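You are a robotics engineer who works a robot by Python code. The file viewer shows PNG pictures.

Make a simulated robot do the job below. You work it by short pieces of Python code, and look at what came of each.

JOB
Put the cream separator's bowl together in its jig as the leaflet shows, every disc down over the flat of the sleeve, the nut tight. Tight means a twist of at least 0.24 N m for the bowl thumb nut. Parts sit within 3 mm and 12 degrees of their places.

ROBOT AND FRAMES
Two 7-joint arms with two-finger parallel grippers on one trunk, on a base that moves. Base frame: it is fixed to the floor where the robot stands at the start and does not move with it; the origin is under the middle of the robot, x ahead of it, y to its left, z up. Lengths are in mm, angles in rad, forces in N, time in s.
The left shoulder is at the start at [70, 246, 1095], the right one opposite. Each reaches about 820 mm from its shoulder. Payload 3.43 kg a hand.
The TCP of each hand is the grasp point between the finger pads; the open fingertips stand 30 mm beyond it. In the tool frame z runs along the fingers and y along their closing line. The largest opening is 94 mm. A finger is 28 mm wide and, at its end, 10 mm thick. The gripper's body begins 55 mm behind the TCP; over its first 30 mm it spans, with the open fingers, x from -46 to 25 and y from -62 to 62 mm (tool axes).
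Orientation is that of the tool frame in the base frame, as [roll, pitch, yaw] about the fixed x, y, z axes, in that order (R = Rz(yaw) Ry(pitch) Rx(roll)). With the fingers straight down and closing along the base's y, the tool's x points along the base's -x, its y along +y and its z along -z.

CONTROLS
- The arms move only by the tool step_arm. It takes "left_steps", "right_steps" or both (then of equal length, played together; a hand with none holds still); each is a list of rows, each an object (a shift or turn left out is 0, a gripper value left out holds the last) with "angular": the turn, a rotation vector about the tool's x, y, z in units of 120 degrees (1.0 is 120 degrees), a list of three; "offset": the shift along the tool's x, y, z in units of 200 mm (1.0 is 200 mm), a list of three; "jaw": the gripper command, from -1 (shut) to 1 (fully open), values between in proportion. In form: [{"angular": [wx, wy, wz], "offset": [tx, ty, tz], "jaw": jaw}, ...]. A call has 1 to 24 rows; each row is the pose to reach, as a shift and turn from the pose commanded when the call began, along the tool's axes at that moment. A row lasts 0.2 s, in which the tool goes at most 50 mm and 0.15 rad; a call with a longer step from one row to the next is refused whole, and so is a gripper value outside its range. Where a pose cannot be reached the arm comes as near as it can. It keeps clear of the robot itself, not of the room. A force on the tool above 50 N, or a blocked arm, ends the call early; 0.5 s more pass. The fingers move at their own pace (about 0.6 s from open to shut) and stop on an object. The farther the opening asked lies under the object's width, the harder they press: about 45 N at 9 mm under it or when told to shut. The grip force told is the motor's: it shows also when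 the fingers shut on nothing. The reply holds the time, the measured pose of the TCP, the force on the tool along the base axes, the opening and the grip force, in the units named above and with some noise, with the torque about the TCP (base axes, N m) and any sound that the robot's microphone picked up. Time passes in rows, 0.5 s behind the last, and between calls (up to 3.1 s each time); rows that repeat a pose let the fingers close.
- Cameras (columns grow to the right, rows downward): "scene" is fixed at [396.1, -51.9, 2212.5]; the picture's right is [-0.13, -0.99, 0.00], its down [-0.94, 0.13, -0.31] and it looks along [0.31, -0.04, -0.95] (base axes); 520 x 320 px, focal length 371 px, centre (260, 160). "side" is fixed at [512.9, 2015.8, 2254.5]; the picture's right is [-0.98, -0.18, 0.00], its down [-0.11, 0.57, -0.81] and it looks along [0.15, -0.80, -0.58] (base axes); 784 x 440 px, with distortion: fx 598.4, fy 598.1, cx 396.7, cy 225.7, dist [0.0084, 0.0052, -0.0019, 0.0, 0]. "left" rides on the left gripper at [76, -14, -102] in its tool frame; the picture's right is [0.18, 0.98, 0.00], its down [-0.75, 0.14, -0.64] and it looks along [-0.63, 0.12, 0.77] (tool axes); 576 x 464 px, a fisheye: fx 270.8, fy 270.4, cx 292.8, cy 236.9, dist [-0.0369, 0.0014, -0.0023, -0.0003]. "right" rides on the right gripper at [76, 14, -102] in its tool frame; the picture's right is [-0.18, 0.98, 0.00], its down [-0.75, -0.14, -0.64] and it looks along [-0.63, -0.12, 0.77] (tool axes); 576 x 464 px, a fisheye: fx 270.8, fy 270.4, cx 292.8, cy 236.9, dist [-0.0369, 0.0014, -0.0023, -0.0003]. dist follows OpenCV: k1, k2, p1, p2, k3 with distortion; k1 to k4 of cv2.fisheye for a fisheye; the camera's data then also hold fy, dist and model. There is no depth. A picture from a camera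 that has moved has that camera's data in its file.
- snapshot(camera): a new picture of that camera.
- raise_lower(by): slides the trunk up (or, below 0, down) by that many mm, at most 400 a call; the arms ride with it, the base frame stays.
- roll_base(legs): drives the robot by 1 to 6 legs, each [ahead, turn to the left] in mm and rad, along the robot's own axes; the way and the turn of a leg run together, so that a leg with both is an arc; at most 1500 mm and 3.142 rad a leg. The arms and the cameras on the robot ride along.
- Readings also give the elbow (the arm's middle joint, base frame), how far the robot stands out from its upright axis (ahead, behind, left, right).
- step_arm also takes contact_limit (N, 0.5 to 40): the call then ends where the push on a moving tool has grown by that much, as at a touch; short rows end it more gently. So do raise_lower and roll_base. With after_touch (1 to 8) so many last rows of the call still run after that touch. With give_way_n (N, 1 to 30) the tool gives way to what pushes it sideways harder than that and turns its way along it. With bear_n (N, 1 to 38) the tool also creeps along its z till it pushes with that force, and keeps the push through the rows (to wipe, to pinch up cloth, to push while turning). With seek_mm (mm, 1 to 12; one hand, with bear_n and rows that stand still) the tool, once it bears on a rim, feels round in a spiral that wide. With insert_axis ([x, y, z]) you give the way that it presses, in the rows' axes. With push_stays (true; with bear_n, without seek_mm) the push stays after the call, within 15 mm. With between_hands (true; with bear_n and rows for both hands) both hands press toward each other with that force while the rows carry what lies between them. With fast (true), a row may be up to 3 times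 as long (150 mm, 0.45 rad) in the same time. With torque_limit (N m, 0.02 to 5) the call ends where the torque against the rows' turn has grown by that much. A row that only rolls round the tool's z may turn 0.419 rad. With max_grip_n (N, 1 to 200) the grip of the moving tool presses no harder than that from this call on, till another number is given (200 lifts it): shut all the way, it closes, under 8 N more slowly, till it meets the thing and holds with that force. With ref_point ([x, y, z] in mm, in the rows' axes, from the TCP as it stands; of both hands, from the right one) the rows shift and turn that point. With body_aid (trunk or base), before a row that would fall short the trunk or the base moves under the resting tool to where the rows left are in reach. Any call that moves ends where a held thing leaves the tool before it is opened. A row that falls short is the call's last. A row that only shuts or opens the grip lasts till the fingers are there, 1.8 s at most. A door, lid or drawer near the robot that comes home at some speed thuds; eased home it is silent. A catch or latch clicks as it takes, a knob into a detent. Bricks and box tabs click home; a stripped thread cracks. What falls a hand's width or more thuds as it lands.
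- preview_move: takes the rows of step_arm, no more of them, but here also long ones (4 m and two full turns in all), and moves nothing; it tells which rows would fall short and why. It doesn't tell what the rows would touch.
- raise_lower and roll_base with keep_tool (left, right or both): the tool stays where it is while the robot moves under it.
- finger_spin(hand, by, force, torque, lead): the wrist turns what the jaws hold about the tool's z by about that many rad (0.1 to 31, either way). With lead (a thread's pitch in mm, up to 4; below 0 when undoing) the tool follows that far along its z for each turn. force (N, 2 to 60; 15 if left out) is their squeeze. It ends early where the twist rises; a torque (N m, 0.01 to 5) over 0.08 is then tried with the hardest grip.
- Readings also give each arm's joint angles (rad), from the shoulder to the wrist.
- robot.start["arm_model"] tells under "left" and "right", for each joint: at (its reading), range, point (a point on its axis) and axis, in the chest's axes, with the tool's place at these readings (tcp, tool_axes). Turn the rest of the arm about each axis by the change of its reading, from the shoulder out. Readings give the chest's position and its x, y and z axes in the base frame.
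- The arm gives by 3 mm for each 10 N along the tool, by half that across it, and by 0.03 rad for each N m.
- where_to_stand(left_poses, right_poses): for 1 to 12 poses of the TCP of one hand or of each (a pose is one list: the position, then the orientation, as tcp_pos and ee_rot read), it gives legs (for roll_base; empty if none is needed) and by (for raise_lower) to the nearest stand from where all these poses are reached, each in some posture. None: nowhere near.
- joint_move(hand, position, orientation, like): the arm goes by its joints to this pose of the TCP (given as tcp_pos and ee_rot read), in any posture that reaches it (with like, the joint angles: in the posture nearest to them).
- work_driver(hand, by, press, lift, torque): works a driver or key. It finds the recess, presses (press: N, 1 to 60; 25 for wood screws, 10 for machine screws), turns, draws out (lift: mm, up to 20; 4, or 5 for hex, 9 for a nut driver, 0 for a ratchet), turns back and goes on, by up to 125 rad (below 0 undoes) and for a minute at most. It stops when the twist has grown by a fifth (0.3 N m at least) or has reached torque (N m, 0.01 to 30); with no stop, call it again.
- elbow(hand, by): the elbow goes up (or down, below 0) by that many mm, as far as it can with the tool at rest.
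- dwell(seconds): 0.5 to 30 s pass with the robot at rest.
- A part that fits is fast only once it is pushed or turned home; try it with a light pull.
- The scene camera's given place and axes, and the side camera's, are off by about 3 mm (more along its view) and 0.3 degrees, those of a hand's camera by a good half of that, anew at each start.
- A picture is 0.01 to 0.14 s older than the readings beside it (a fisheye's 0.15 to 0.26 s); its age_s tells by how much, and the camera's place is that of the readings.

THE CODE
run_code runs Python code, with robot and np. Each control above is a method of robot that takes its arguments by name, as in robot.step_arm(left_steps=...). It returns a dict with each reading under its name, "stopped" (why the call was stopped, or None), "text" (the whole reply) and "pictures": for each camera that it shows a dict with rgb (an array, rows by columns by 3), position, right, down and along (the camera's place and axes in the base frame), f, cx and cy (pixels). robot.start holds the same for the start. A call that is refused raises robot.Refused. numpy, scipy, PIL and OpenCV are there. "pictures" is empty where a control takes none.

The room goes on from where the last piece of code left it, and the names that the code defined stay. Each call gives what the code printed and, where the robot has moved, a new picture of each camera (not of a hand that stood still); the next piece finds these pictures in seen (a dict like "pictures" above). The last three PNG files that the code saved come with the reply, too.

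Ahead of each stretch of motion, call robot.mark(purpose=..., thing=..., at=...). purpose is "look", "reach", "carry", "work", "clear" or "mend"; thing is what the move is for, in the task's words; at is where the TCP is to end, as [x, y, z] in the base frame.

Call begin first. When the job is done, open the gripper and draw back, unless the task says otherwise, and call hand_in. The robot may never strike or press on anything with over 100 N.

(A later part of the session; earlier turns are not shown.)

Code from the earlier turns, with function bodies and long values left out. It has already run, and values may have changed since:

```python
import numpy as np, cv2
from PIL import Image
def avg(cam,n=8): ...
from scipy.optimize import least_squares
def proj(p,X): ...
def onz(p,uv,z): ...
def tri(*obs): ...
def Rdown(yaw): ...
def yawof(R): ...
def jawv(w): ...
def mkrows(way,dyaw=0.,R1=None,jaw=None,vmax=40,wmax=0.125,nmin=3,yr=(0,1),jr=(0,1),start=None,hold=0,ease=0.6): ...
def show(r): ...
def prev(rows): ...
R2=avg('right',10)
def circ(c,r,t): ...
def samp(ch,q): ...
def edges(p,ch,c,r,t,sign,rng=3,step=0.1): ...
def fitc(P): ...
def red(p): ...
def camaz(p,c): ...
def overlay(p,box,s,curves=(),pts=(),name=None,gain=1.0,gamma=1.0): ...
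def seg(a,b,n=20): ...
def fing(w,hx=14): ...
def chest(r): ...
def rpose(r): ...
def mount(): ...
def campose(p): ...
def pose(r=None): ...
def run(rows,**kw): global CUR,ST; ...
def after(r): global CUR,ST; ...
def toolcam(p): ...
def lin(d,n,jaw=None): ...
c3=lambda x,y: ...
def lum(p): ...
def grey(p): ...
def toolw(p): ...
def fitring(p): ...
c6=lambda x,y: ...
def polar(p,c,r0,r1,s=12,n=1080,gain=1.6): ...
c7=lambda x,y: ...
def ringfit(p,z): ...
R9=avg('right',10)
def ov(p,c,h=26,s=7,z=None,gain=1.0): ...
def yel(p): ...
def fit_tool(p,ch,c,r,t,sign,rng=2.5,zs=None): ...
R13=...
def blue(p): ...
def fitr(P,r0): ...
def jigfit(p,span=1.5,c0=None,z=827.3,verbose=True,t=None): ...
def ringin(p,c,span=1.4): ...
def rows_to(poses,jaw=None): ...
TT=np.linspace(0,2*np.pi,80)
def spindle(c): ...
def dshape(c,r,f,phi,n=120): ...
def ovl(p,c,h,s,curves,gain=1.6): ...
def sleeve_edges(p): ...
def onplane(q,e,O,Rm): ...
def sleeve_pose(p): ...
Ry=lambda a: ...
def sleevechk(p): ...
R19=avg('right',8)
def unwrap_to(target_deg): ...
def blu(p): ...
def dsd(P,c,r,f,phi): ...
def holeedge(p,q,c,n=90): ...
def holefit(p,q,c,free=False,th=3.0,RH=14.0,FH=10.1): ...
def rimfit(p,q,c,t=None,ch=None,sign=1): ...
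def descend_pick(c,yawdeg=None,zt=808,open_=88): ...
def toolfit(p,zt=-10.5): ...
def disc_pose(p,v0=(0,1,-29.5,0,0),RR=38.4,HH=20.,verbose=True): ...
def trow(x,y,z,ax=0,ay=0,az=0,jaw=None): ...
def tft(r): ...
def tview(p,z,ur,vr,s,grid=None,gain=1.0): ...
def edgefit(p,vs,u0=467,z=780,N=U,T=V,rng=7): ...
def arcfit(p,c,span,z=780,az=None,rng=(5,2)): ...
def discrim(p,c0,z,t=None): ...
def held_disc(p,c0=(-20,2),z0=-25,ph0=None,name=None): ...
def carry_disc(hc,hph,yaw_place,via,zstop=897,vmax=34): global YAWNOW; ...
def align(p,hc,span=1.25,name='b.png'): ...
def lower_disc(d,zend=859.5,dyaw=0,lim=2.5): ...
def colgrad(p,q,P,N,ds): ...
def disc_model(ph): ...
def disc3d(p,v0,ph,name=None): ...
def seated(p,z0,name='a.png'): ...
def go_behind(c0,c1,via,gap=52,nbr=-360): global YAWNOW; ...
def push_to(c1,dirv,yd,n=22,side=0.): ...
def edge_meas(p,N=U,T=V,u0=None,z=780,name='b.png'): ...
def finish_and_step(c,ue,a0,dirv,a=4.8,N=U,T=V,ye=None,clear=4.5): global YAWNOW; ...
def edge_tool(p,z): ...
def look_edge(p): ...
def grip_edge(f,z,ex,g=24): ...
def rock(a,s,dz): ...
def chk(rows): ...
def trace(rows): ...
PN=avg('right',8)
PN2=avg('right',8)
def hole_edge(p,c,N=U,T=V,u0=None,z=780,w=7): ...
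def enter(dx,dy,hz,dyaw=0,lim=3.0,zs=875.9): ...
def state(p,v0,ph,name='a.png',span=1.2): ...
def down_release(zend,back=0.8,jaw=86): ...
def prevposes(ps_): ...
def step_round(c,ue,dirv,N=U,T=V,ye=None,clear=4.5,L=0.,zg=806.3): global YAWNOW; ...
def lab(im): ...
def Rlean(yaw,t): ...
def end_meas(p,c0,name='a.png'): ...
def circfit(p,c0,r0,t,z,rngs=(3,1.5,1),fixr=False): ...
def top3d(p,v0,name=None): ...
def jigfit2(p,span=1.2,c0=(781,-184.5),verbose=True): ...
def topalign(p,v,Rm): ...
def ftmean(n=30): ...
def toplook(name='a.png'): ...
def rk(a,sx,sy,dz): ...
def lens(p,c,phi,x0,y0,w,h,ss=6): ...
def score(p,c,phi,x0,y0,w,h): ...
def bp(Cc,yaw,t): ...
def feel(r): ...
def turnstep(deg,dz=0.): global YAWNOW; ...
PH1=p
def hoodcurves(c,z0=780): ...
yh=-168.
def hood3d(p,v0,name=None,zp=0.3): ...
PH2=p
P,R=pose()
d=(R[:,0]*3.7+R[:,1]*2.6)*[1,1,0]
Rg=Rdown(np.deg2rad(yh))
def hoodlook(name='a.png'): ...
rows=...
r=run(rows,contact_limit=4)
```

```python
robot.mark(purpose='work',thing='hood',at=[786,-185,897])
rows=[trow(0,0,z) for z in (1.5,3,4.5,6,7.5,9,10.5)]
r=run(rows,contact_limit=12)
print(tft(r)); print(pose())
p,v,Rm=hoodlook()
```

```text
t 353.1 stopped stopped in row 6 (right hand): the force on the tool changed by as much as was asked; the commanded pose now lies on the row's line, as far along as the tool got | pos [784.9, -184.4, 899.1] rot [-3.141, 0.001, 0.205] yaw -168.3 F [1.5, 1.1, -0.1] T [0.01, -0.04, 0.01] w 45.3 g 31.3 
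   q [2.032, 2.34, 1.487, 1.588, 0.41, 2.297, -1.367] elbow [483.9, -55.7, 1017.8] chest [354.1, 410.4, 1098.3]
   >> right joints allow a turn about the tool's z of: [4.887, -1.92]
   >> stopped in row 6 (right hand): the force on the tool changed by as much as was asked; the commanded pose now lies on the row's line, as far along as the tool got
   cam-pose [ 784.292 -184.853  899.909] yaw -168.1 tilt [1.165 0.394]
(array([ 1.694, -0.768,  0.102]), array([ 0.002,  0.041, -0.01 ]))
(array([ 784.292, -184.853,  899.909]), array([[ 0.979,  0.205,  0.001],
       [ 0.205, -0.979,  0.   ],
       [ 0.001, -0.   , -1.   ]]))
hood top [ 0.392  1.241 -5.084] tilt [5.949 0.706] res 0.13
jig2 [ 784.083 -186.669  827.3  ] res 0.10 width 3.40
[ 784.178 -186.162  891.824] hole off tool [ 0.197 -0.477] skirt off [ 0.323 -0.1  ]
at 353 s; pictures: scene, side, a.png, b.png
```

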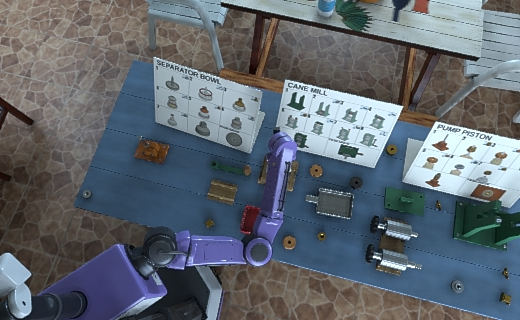

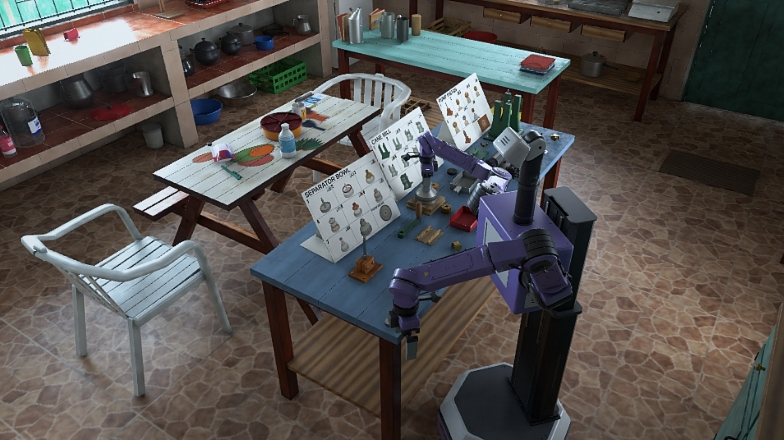

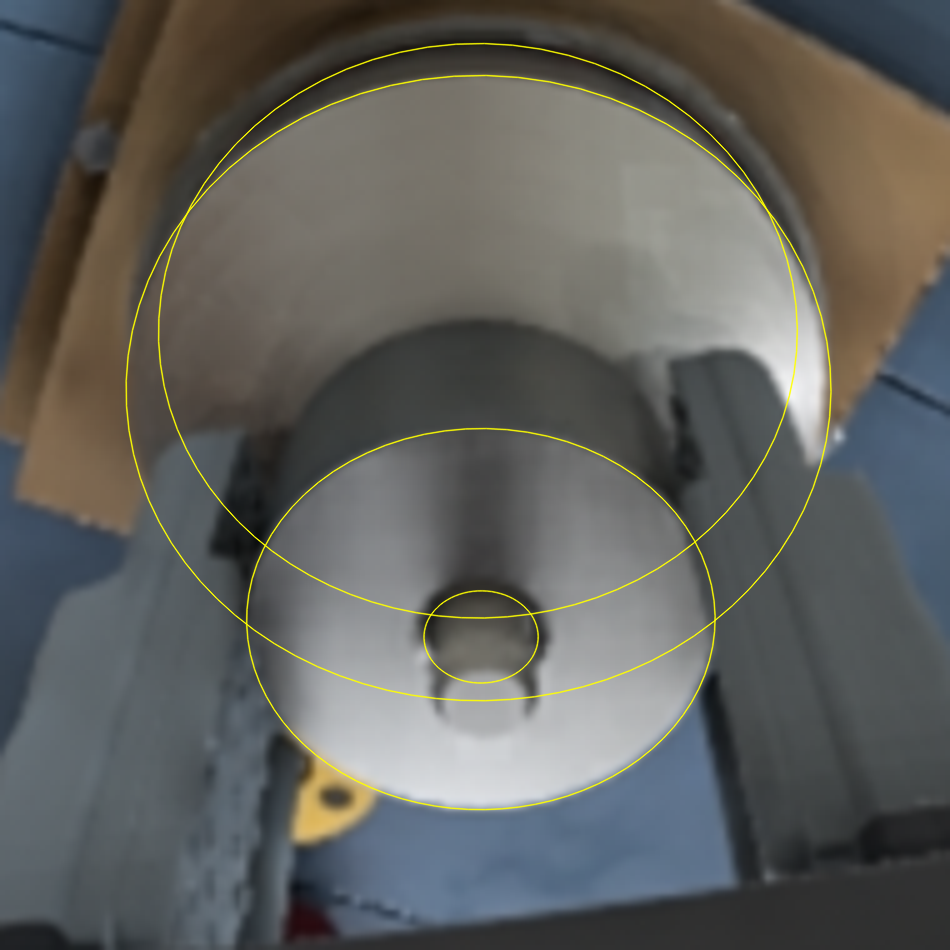

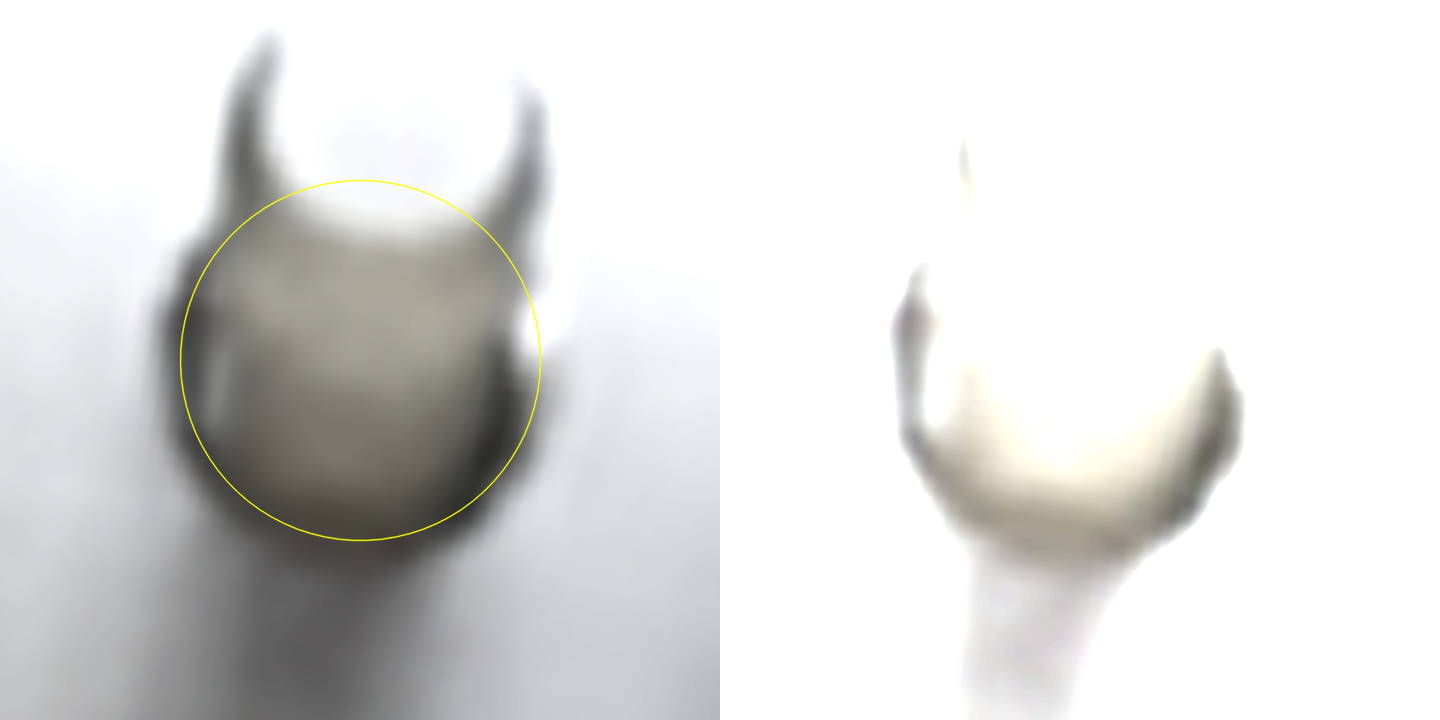

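```python
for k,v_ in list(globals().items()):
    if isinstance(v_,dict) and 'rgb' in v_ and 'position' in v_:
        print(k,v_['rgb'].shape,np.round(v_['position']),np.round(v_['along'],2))
ps=avg('scene',16)
im=Image.fromarray(ps['rgb']).crop((145,50,275,165)).resize((1040,920),Image.BICUBIC); im.save('a.png')
pd=avg('side',16)
im=Image.fromarray(pd['rgb']).crop((295,140,465,280)).resize((1190,980),Image.BICUBIC); im.save('b.png')
```

```text
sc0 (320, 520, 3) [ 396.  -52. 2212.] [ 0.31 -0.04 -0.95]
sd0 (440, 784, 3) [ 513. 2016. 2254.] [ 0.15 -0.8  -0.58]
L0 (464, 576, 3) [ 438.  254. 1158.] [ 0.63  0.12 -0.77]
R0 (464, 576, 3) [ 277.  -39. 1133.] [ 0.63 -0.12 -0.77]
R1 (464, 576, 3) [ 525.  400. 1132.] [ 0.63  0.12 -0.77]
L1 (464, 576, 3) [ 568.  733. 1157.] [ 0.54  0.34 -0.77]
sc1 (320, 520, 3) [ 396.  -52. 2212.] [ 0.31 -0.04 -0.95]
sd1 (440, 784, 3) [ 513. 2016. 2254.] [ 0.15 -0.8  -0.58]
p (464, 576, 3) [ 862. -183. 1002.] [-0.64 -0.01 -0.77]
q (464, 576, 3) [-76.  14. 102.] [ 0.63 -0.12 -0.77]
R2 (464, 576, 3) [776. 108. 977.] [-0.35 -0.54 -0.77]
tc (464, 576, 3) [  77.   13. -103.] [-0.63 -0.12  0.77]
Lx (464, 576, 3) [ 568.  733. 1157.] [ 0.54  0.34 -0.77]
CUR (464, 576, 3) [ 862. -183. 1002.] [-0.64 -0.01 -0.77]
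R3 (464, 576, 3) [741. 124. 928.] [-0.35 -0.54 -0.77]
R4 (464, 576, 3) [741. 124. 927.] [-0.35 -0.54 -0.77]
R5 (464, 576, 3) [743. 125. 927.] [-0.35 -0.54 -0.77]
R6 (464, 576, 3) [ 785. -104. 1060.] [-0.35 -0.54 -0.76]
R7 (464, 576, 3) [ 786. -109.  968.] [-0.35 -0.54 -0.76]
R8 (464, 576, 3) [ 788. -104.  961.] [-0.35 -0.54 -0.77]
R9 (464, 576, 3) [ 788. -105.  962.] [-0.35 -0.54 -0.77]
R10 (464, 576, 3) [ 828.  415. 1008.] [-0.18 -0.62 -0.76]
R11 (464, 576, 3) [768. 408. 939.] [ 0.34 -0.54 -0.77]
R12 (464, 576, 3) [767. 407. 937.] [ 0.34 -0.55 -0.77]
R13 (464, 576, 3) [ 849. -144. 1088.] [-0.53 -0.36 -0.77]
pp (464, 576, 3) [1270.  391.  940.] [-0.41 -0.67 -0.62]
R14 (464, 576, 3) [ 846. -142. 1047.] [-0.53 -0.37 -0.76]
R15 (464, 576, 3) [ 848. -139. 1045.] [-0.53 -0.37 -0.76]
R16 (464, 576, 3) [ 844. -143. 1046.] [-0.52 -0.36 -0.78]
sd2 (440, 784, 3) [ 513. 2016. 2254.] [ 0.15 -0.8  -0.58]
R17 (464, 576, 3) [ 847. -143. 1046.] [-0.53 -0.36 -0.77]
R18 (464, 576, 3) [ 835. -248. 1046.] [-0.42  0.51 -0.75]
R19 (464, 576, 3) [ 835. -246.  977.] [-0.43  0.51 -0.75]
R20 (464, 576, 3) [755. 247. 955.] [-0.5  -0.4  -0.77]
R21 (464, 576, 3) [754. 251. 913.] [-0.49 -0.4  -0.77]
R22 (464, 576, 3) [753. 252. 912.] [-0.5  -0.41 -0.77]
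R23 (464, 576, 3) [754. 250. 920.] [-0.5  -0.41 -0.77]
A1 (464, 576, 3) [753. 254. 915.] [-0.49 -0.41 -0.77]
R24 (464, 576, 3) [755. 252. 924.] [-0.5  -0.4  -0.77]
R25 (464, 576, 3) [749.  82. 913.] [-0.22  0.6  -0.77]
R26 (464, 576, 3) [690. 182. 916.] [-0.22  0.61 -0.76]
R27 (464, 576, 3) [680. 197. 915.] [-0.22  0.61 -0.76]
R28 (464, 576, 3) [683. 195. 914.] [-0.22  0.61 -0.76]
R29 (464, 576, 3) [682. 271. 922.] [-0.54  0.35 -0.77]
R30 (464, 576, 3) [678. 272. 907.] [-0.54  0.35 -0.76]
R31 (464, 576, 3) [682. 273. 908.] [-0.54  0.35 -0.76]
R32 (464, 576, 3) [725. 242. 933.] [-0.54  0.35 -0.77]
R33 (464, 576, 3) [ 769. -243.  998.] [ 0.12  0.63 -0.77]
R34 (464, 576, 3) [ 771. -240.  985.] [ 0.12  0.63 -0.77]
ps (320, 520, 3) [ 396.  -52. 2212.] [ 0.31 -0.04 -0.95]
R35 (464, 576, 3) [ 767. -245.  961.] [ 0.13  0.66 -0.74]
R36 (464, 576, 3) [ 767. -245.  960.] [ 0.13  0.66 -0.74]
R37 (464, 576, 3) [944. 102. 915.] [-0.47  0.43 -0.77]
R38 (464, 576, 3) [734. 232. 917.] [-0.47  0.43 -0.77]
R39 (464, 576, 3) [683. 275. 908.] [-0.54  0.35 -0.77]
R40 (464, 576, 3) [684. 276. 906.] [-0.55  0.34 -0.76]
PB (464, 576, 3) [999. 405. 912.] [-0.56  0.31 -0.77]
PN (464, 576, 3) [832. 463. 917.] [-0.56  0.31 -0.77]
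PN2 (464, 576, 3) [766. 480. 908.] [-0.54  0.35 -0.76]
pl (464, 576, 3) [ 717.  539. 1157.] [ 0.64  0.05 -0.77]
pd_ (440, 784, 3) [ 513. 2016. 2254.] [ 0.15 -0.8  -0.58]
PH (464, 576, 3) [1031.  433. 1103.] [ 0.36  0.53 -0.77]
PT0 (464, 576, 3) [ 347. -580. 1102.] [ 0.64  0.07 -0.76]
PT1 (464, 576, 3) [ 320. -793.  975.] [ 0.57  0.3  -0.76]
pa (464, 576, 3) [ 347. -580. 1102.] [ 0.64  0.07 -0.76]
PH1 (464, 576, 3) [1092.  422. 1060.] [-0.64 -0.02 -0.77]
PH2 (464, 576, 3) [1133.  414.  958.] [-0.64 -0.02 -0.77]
at 353 s; pictures: a.png, b.png
```

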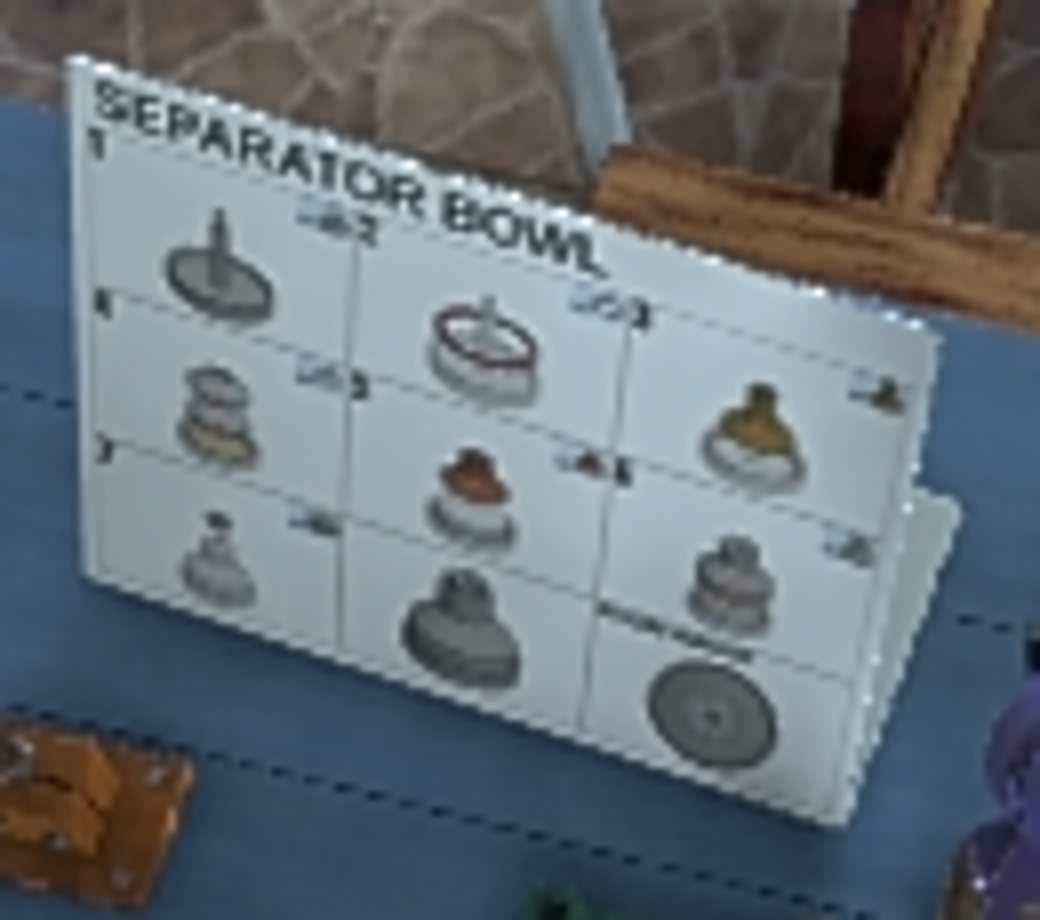

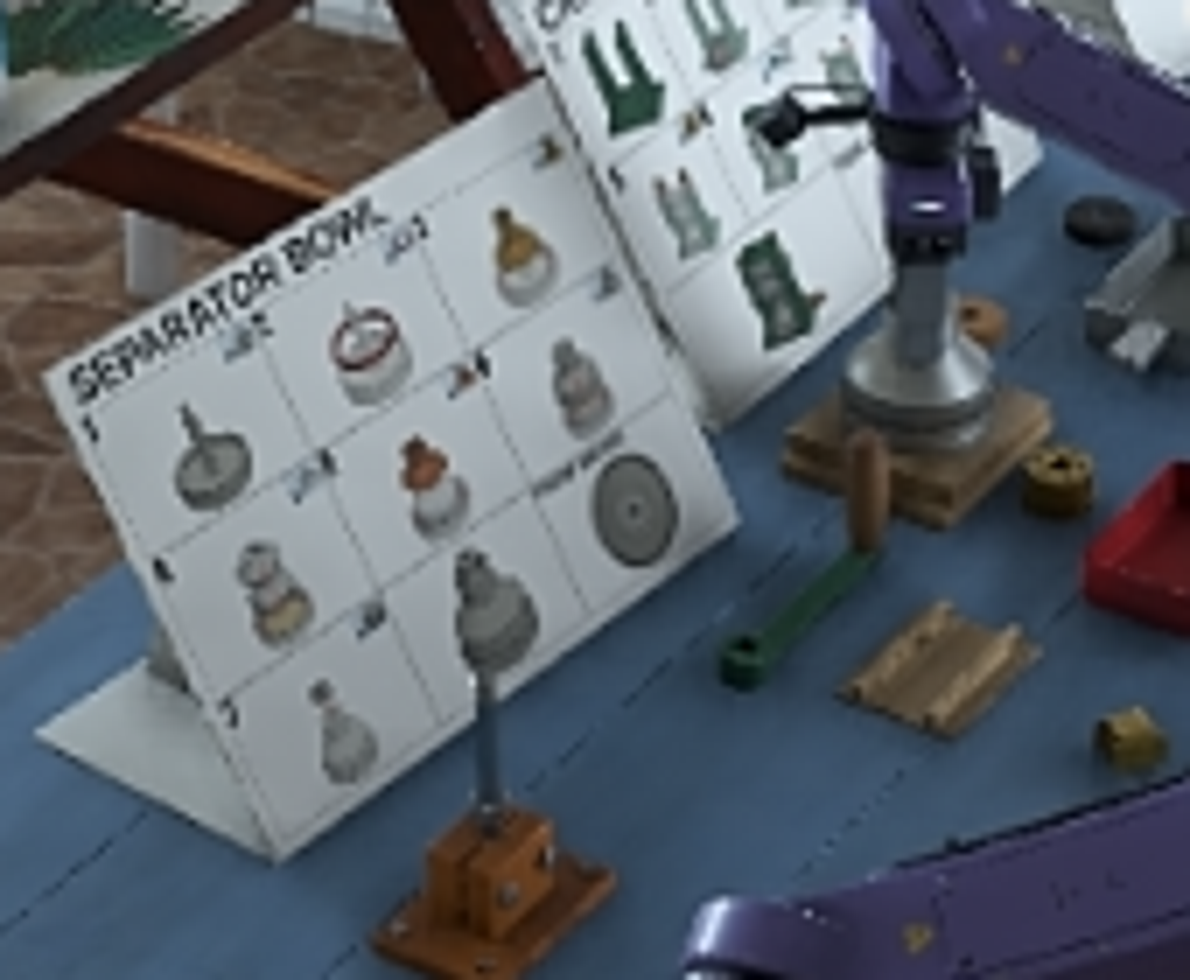

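```python
def crop(p,box,s): 
    return np.array(Image.fromarray(p['rgb']).crop(box).resize(((box[2]-box[0])*s,(box[3]-box[1])*s),Image.BICUBIC))
box=(170,40,410,280)
Image.fromarray(np.vstack([np.hstack([crop(R2,box,3),crop(R9,box,3)]),np.hstack([crop(R19,box,3),crop(R13,box,3)])])).save('a.png')
Image.fromarray(np.hstack([crop(PH1,box,3),crop(PH2,box,3)])).save('b.png')
p=avg('right',16)
Image.fromarray(np.clip(crop(p,(210,80,380,200),8)*1.6,0,255).astype(np.uint8)).save('c.png')
```

```text
at 353 s; pictures: a.png, b.png, c.png
```

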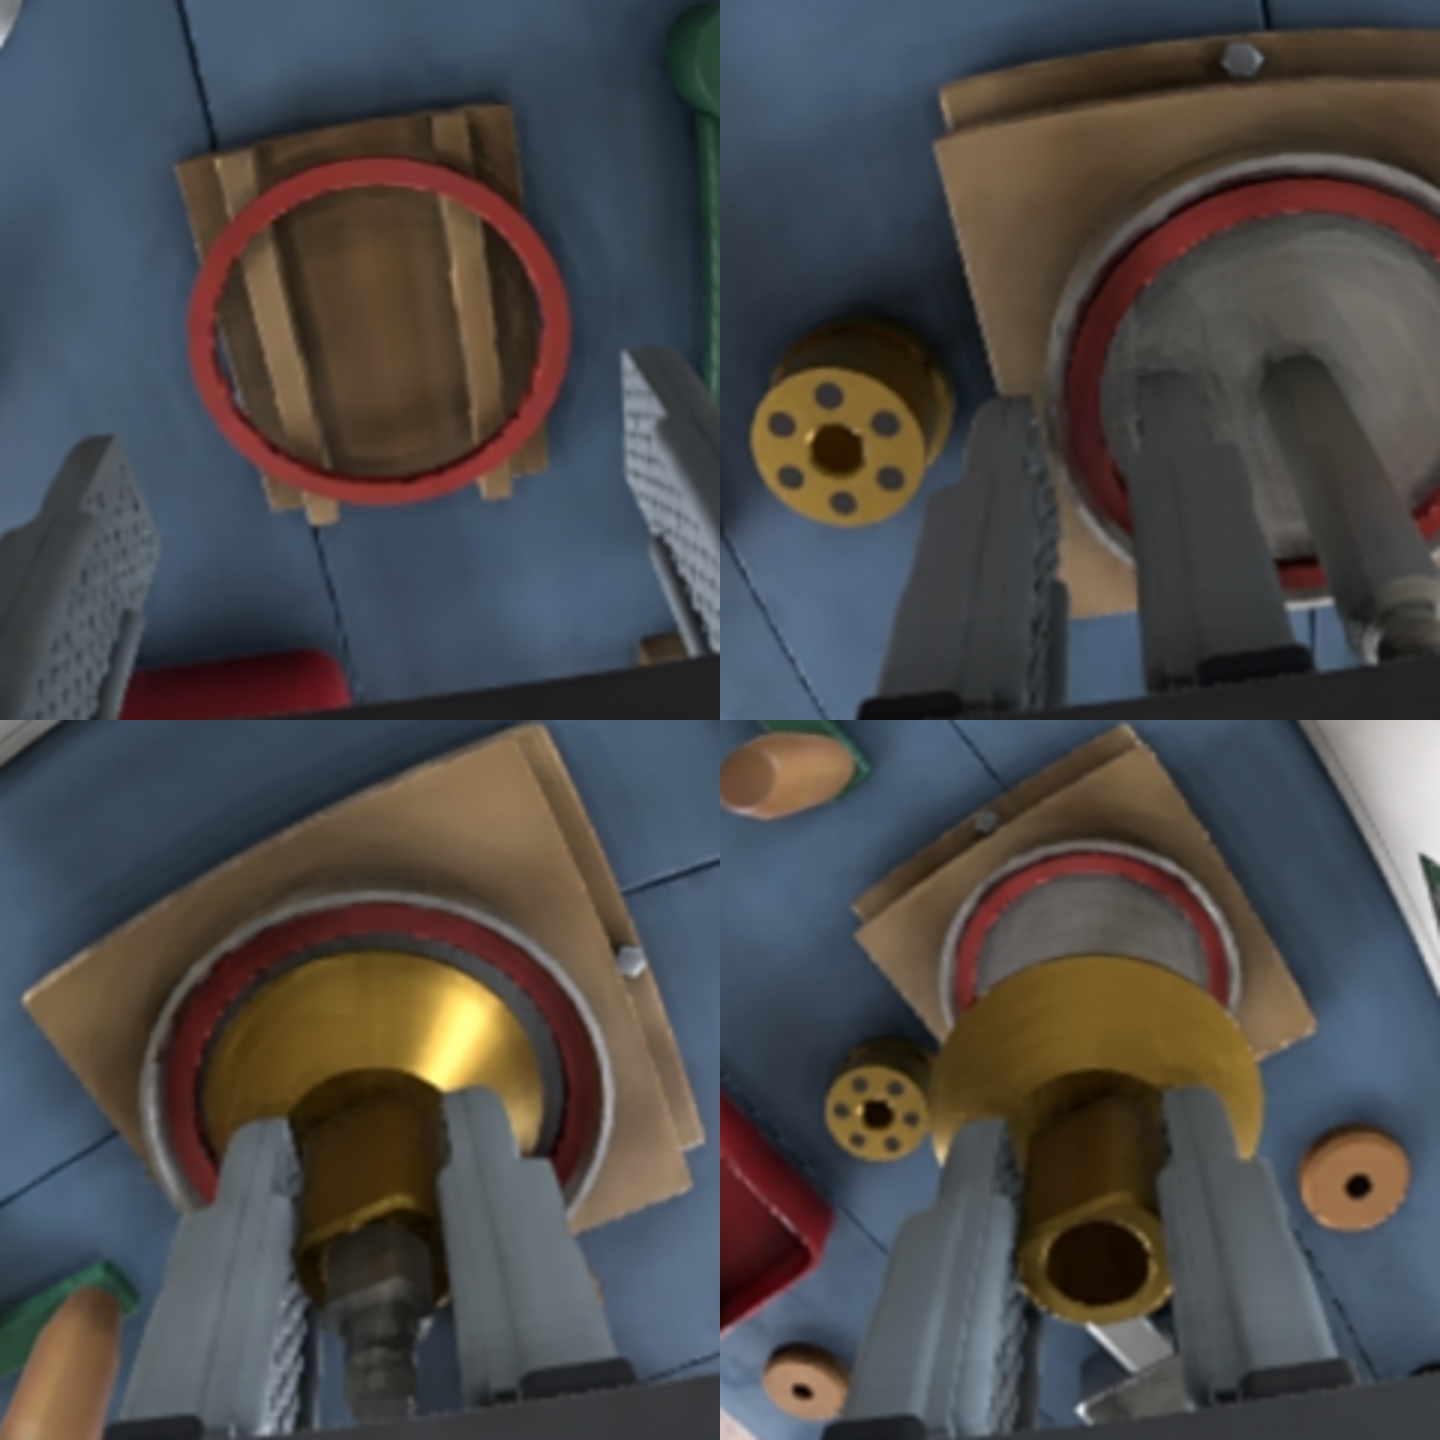

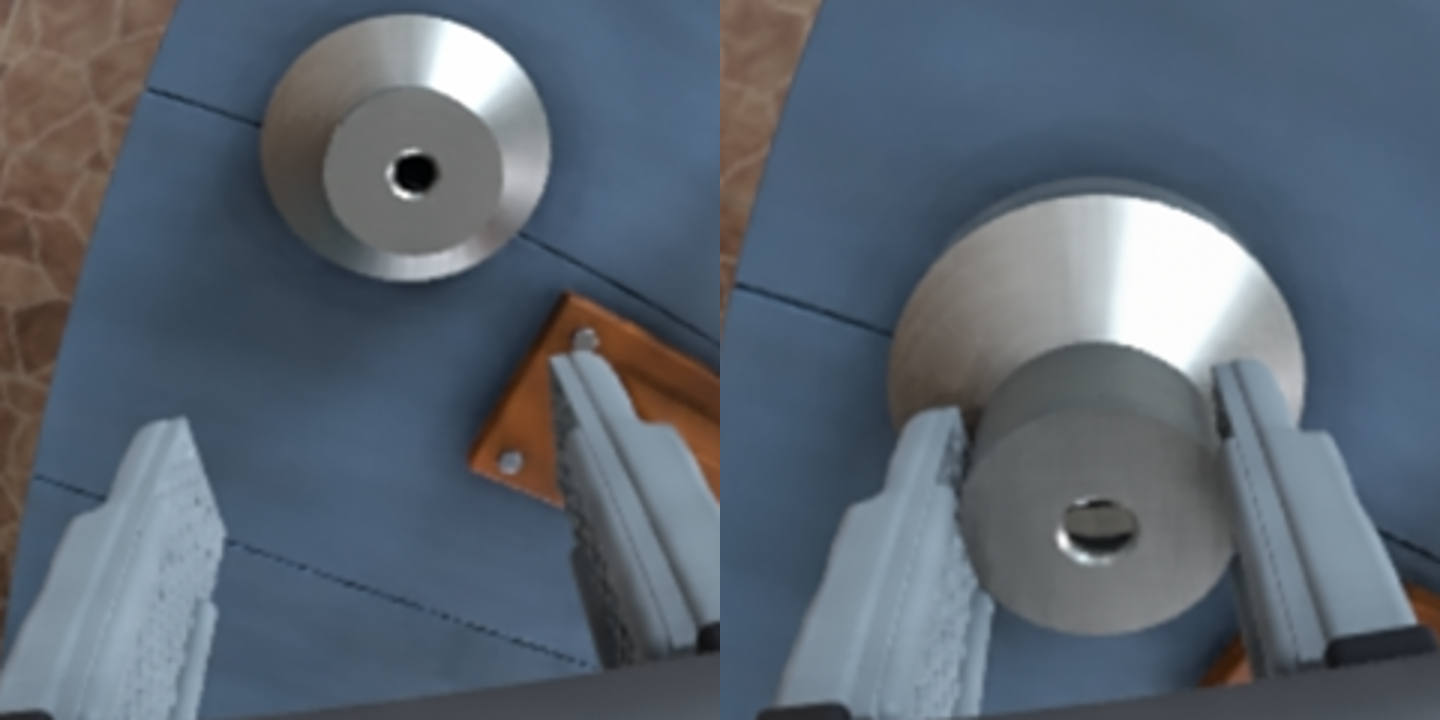

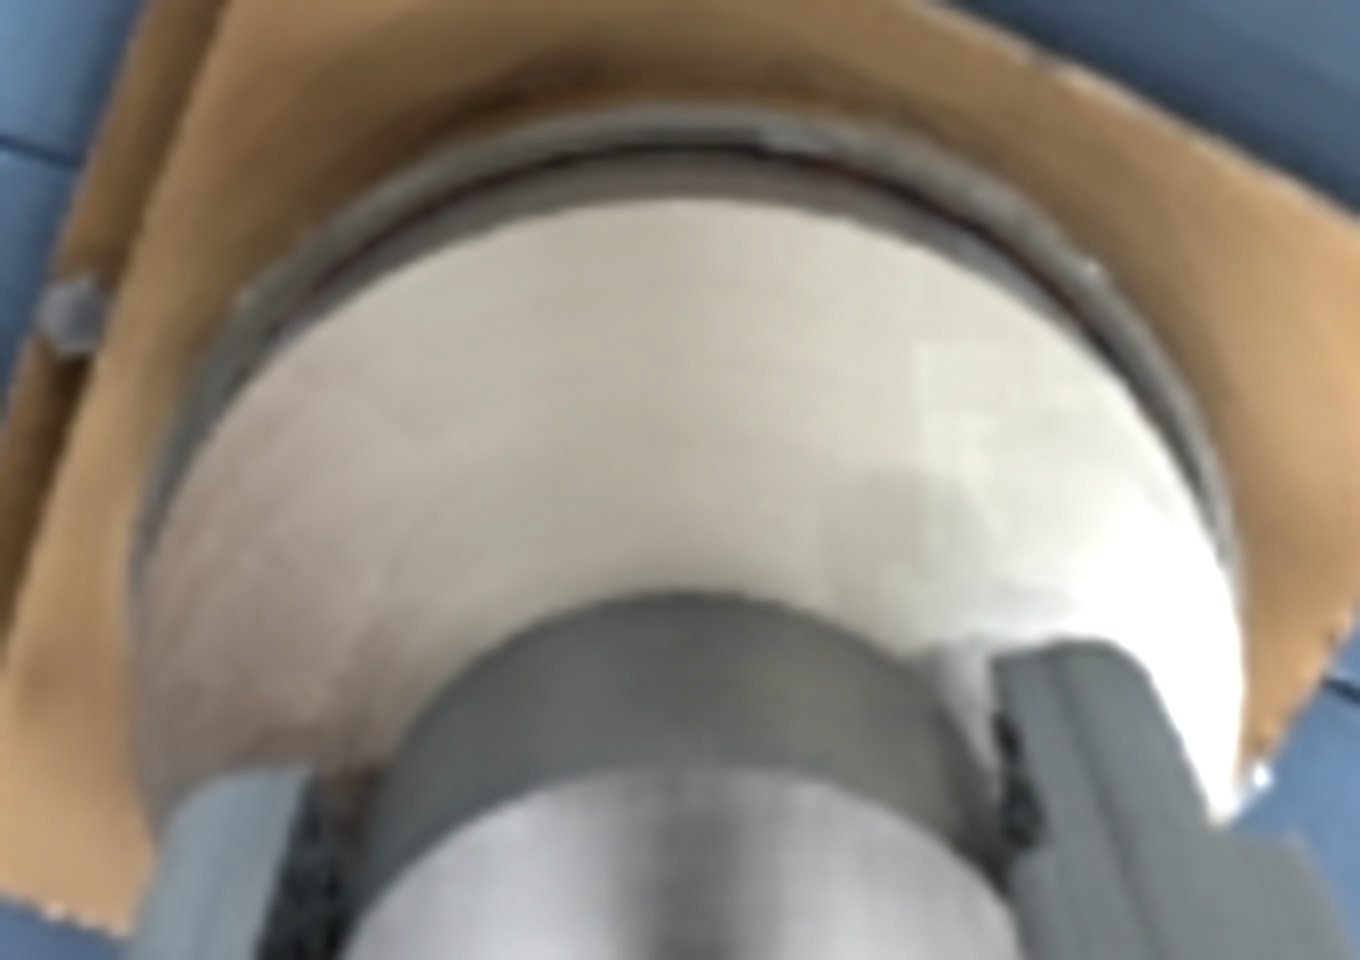

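```python
N0=np.array([800,568,789.])
ims=[]
for pp_ in (PN,PN2):
    e=proj(pp_,N0[None])[0]; print(e); x,y=int(e[0]),int(e[1])
    ims.append(crop(pp_,(x-45,y-45,x+45,y+45),8))
Image.fromarray(np.hstack(ims)).save('a.png')
```

```text
[165.701 201.881]
[111.751 116.501]
at 353 s; pictures: a.png
```

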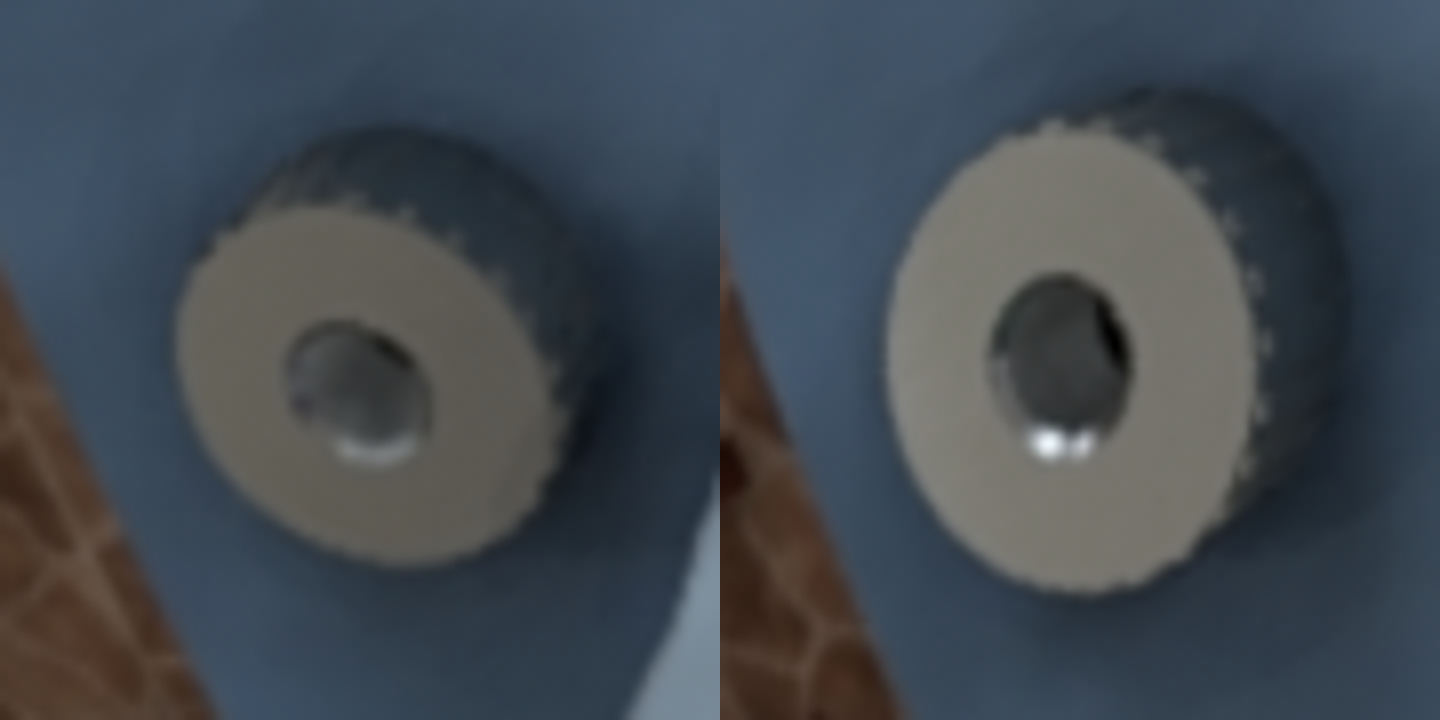

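```python
def nutfit(p,c0,r0=15.5,h0=14,zt=780.,name=None,fixr=False):
    # top circle (r, at zt+h) and near bottom arc (r, at zt)
    v=np.array([c0[0],c0[1],r0,h0],float)
    for rg in (3,1.5,1.0,0.8):
        az=camaz(p,np.array([v[0],v[1],zt])); t1=np.linspace(0,2*np.pi,90,endpoint=False); t2=az+np.linspace(-0.9,0.9,36)
        t=np.r_[t1,t2]; top=np.r_[np.ones(90),np.zeros(36)]; Nn=np.stack([np.cos(t),np.sin(t),0*t],1)
        Mf=lambda v:np.array([v[0],v[1],zt])+v[2]*Nn+np.outer(top*v[3],[0,0,1])
        P=Mf(v); ds=np.arange(-rg,rg+.01,0.1); g=colgrad(p,p,P,Nn,ds); k=g.argmax(0)
        e=proj(p,P+ds[k][:,None]*Nn); tn=proj(p,P+np.cross([0,0,1],Nn)*0.3)-proj(p,P); tn/=np.linalg.norm(tn,axis=1)[:,None]; n2=np.stack([tn[:,1],-tn[:,0]],1)
        s=least_squares(lambda v:((proj(p,Mf(v))-e)*n2).sum(1),v,loss='cauchy',f_scale=0.4); v=s.x
    print('nut',v,'res %.2f'%np.median(abs(s.fun))); return v
ims=[]
for pp_ in (PN,PN2):
    e=proj(pp_,N0[None])[0]; x,y=int(e[0]),int(e[1])
    c0=onz(pp_,np.array([[x,y+3.]]),794)[0]
    v=nutfit(pp_,c0)
    ims.append(overlay(pp_,(x-45,y-45,x+45,y+45),8,[circ([v[0],v[1],780+v[3]],v[2],TT),circ([v[0],v[1],780],v[2],TT),circ([v[0],v[1],780+v[3]],6,TT)],gain=1.5))
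Image.fromarray(np.hstack(ims)).save('a.png')
print(tri((PN,np.array([120+358/8,156+392/8])),(PN2,np.array([66+(1062-720)/8,71+367/8]))))
```

```text
Traceback (most recent call last):
  File "code167", line 16, in <module>
    v=nutfit(pp_,c0)
  File "code167", line 3, in nutfit
    v=np.array([c0[0],c0[1],r0,h0],float)
                ~~^^^
IndexError: invalid index to scalar variable.
at 353 s; pictures: none, as the robot has not moved
```

```python
ims=[]
for pp_ in (PN,PN2):
    e=proj(pp_,N0[None])[0]; x,y=int(e[0]),int(e[1])
    c0=np.ravel(onz(pp_,np.array([[x,y+3.]]),794))
    v=nutfit(pp_,c0)
    ims.append(overlay(pp_,(x-45,y-45,x+45,y+45),8,[circ([v[0],v[1],780+v[3]],v[2],TT),circ([v[0],v[1],780],v[2],TT),circ([v[0],v[1],780+v[3]],6,TT)],gain=1.5))
Image.fromarray(np.hstack(ims)).save('a.png')
print(tri((PN,np.array([120+358/8,156+392/8])),(PN2,np.array([66+(1062-720)/8,71+367/8]))))
```

```text
nut [799.439 567.135  16.051  12.778] res 0.15
nut [800.405 566.858  16.092  12.964] res 0.15
(array([799.975, 566.08 , 793.848]), [array([ 0.1, -0.1]), array([-0.1,  0.1])])
at 353 s; pictures: a.png
```

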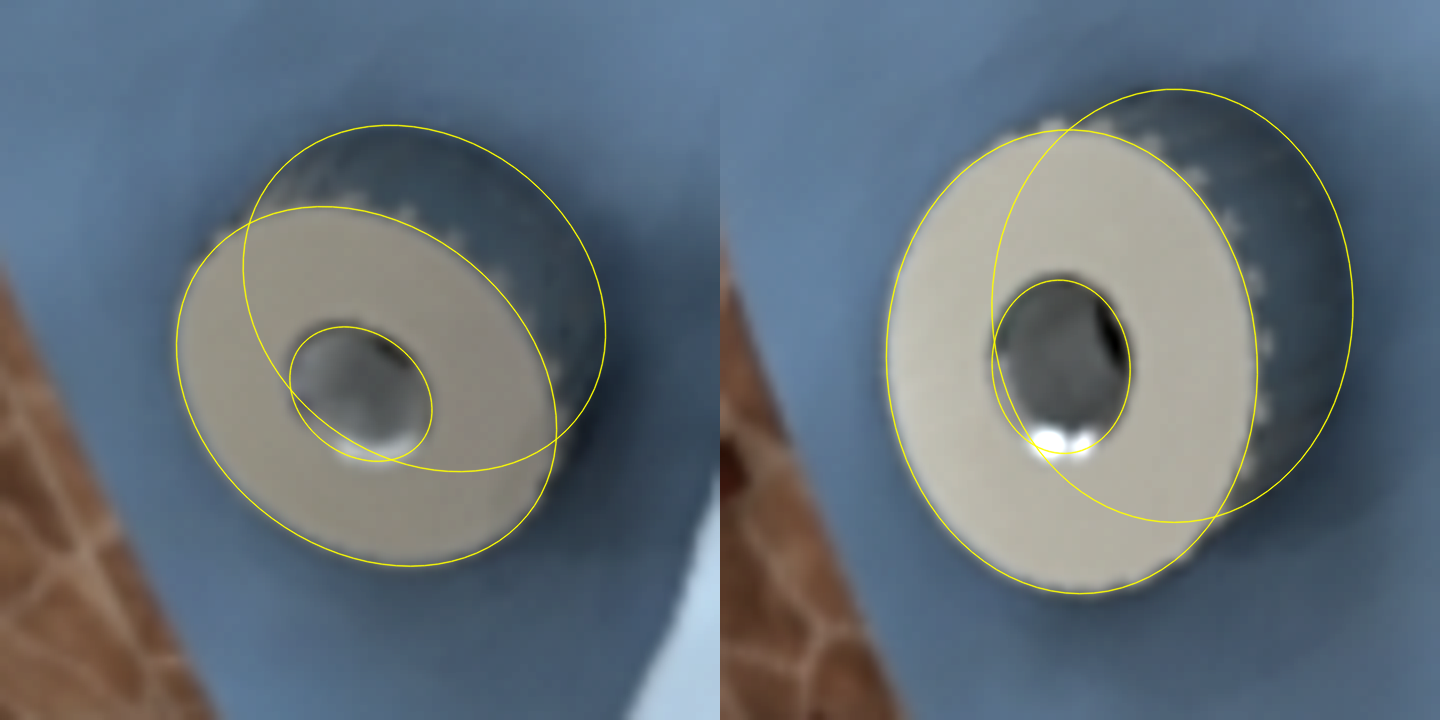

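```python
P,R=pose(); R1=Rdown(np.deg2rad(-168))
robot.mark(purpose='clear',thing='hood',at=[float(P[0]),float(P[1]),948])
rows=[trow(0,0,0,jaw=56),trow(0,0,0,jaw=58)]+rows_to([(P+[0,0,z],R1) for z in (4,16,32,44,48)],jaw=58)
chk(rows); r=run(rows)
pH=avg('right',16)
jc=jigfit2(pH,0.9,c0=(784.3,-186.5))
c,rr,res=circfit(pH,(784,-186),23.1,np.linspace(0,2*np.pi,90),894.7); print('hood top',c,rr,res)
overlay(pH,(210,60,390,240),6,[circ(c,rr,TT),circ([c[0],c[1],905],5,TT)],name='a.png',gain=1.3)
```

```text
7 rows, max step 16.0 mm 0.003 rad
t 355.2 stopped None | pos [784.0, -183.8, 947.9] rot [-3.141, 0.003, 0.205] yaw -168.3 F [-0.1, -0.1, 0.2] T [0.03, -0.01, 0.01] w 58.5 g 0.0 
   q [1.909, 2.3, 1.625, 1.583, 0.431, 2.396, -1.414] elbow [484.4, -61.0, 1041.5] chest [353.9, 410.1, 1098.4]
   >> right joints allow a turn about the tool's z of: [4.887, -1.92]
   cam-pose [ 783.318 -185.281  947.368] yaw -168.1 tilt [ 0.423 -0.314]
jig2 [ 784.314 -187.359  827.3  ] res 0.07 width 3.70
hood top [ 783.122 -187.126  894.7  ] 23.38495074183801 0.09601718870276876
at 355 s; pictures: scene, right, side, a.png
```

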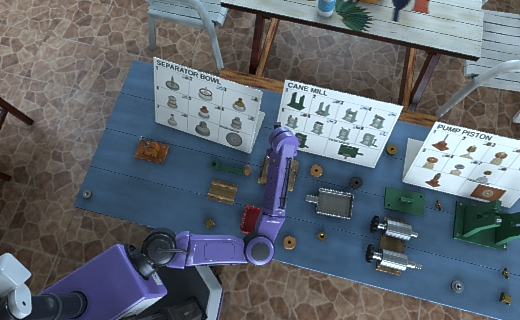

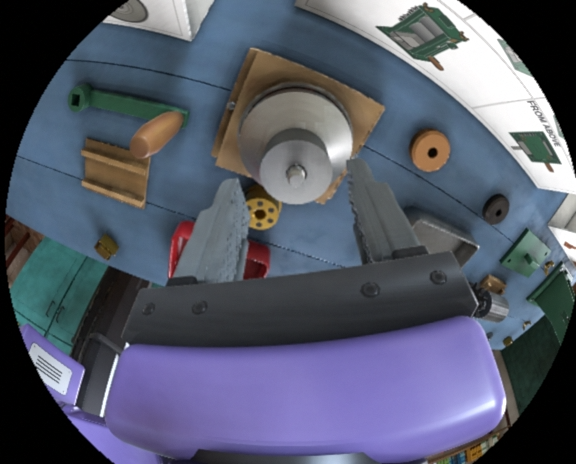

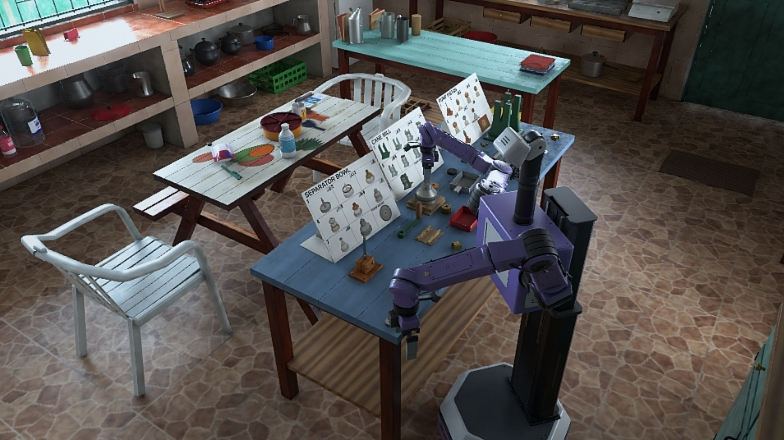

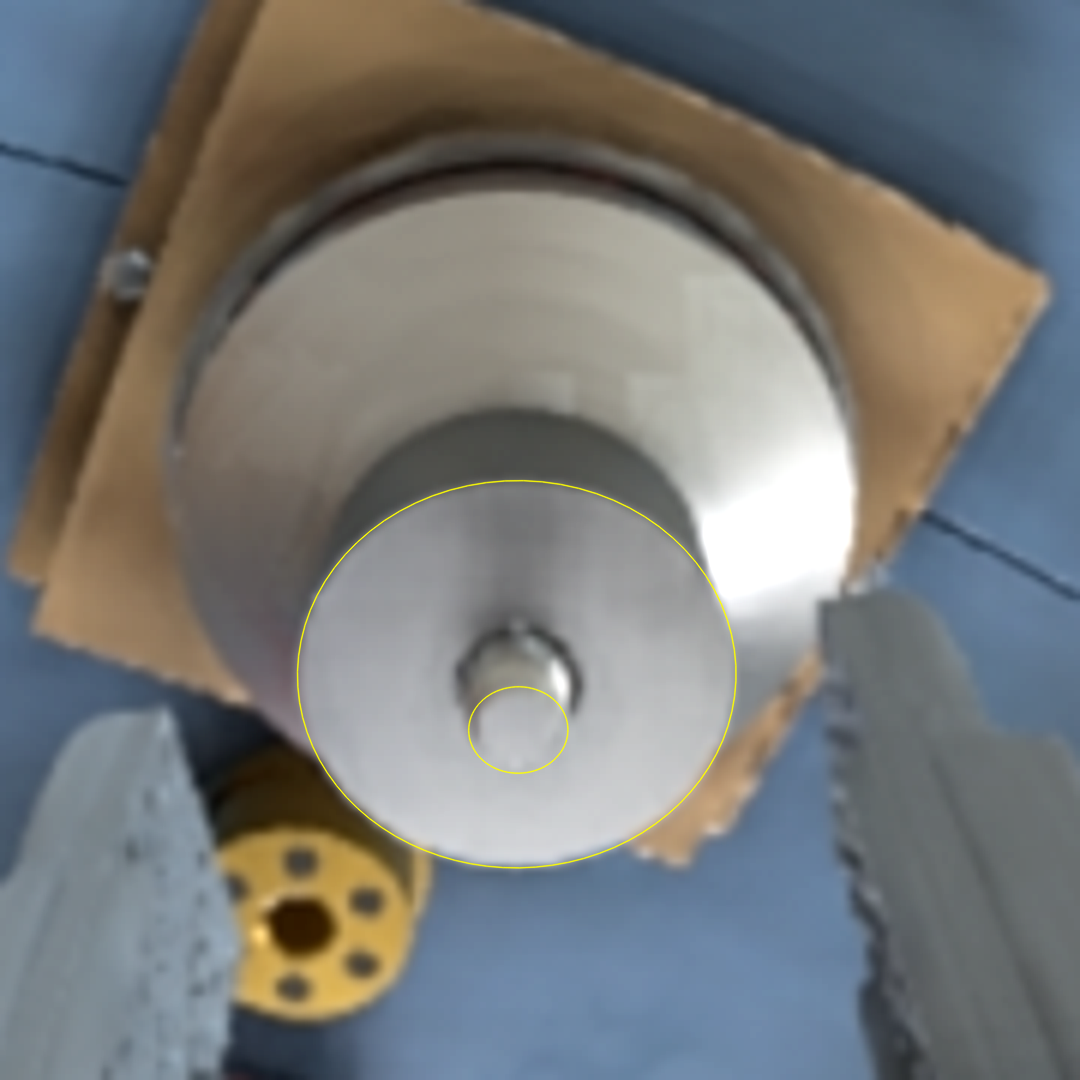

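```python
def multifit(obs,model,v0,rngs=(2.0,1.2,0.8),prior=None):
    """obs: list of (p, key, t-array); model(v,key,i)->(centre3, r)"""
    v=np.array(v0,float)
    for rg in rngs:
        E=[]
        for i,(p,key,t) in enumerate(obs):
            Nn=np.stack([np.cos(t),np.sin(t),0*t],1); c,r_=model(v,key,i); P=c+r_*Nn; ds=np.arange(-rg,rg+.01,0.1)
            g=colgrad(p,p,P,Nn,ds); k=g.argmax(0); w=np.minimum(g.max(0)/np.median(g.max(0)),1.0)*((k>0)&(k<len(ds)-1))
            e=proj(p,P+ds[k][:,None]*Nn); tn=proj(p,P+np.cross([0,0,1],Nn)*0.3)-proj(p,P); tn/=np.linalg.norm(tn,axis=1)[:,None]
            E.append((Nn,e,np.stack([tn[:,1],-tn[:,0]],1),w))
        def f(v):
            o=[]
            for i,((p,key,t),(Nn,e,n2,w)) in enumerate(zip(obs,E)):
                c,r_=model(v,key,i); o.append(w*((proj(p,c+r_*Nn)-e)*n2).sum(1))
            if prior: o.append(np.array(prior(v)))
            return np.concatenate(o)
        s=least_squares(f,v,loss='cauchy',f_scale=0.4); v=s.x
    return v,np.median(abs(s.fun))
# hood on the table
c0=np.ravel(onz(PH2,np.array([[170+(1098-720)/3,40+(528)/3]]),848.5)); print(c0)
az=camaz(PH2,c0)
def mh(v,key,i):
    return {'top':(np.array([v[0],v[1],780+v[2]]),v[3]),'sh':(np.array([v[0],v[1],780+v[4]]),v[5]),'bot':(np.array([v[0],v[1],780.]),v[5])}[key]
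obs=[(PH2,'top',np.r_[az+np.linspace(-1.2,1.2,30),az+np.pi+np.linspace(-0.9,0.9,30)]),(PH2,'sh',az+np.linspace(-1.3,1.3,50)),(PH2,'bot',az+np.linspace(-0.5,0.5,30))]
v,res=multifit(obs,mh,[c0[0],c0[1],68.5,23.1,21,45.5]); print('hood on table',v,res)
ia=overlay(PH2,(200,80,390,270),4,[circ(*mh(v,k,0),TT) for k in ('top','sh','bot')])
# ring in base
ib=[]
for pp_ in (R19,R9):
    jc_=jigfit2(pp_,0.9,c0=(783,-185))
    ib.append(overlay(pp_,(200,80,390,270) if pp_ is R19 else (265,75,455,265),4,[circ(jc_,49.7,TT),circ(jc_,46.8,TT)],gain=1.4))
Image.fromarray(np.hstack([ia]+ib[:1])).save('a.png'); Image.fromarray(ib[1]).save('b.png')
```

```text
[1054.592  410.001  848.5  ]
hood on table [1054.039  409.703   68.897   23.408   19.727   45.877] 0.13227697236840807
jig2 [ 781.865 -186.304  827.3  ] res 0.05 width 2.30
jig2 [ 785.014 -184.33   827.3  ] res 0.11 width 3.40
at 355 s; pictures: a.png, b.png
```

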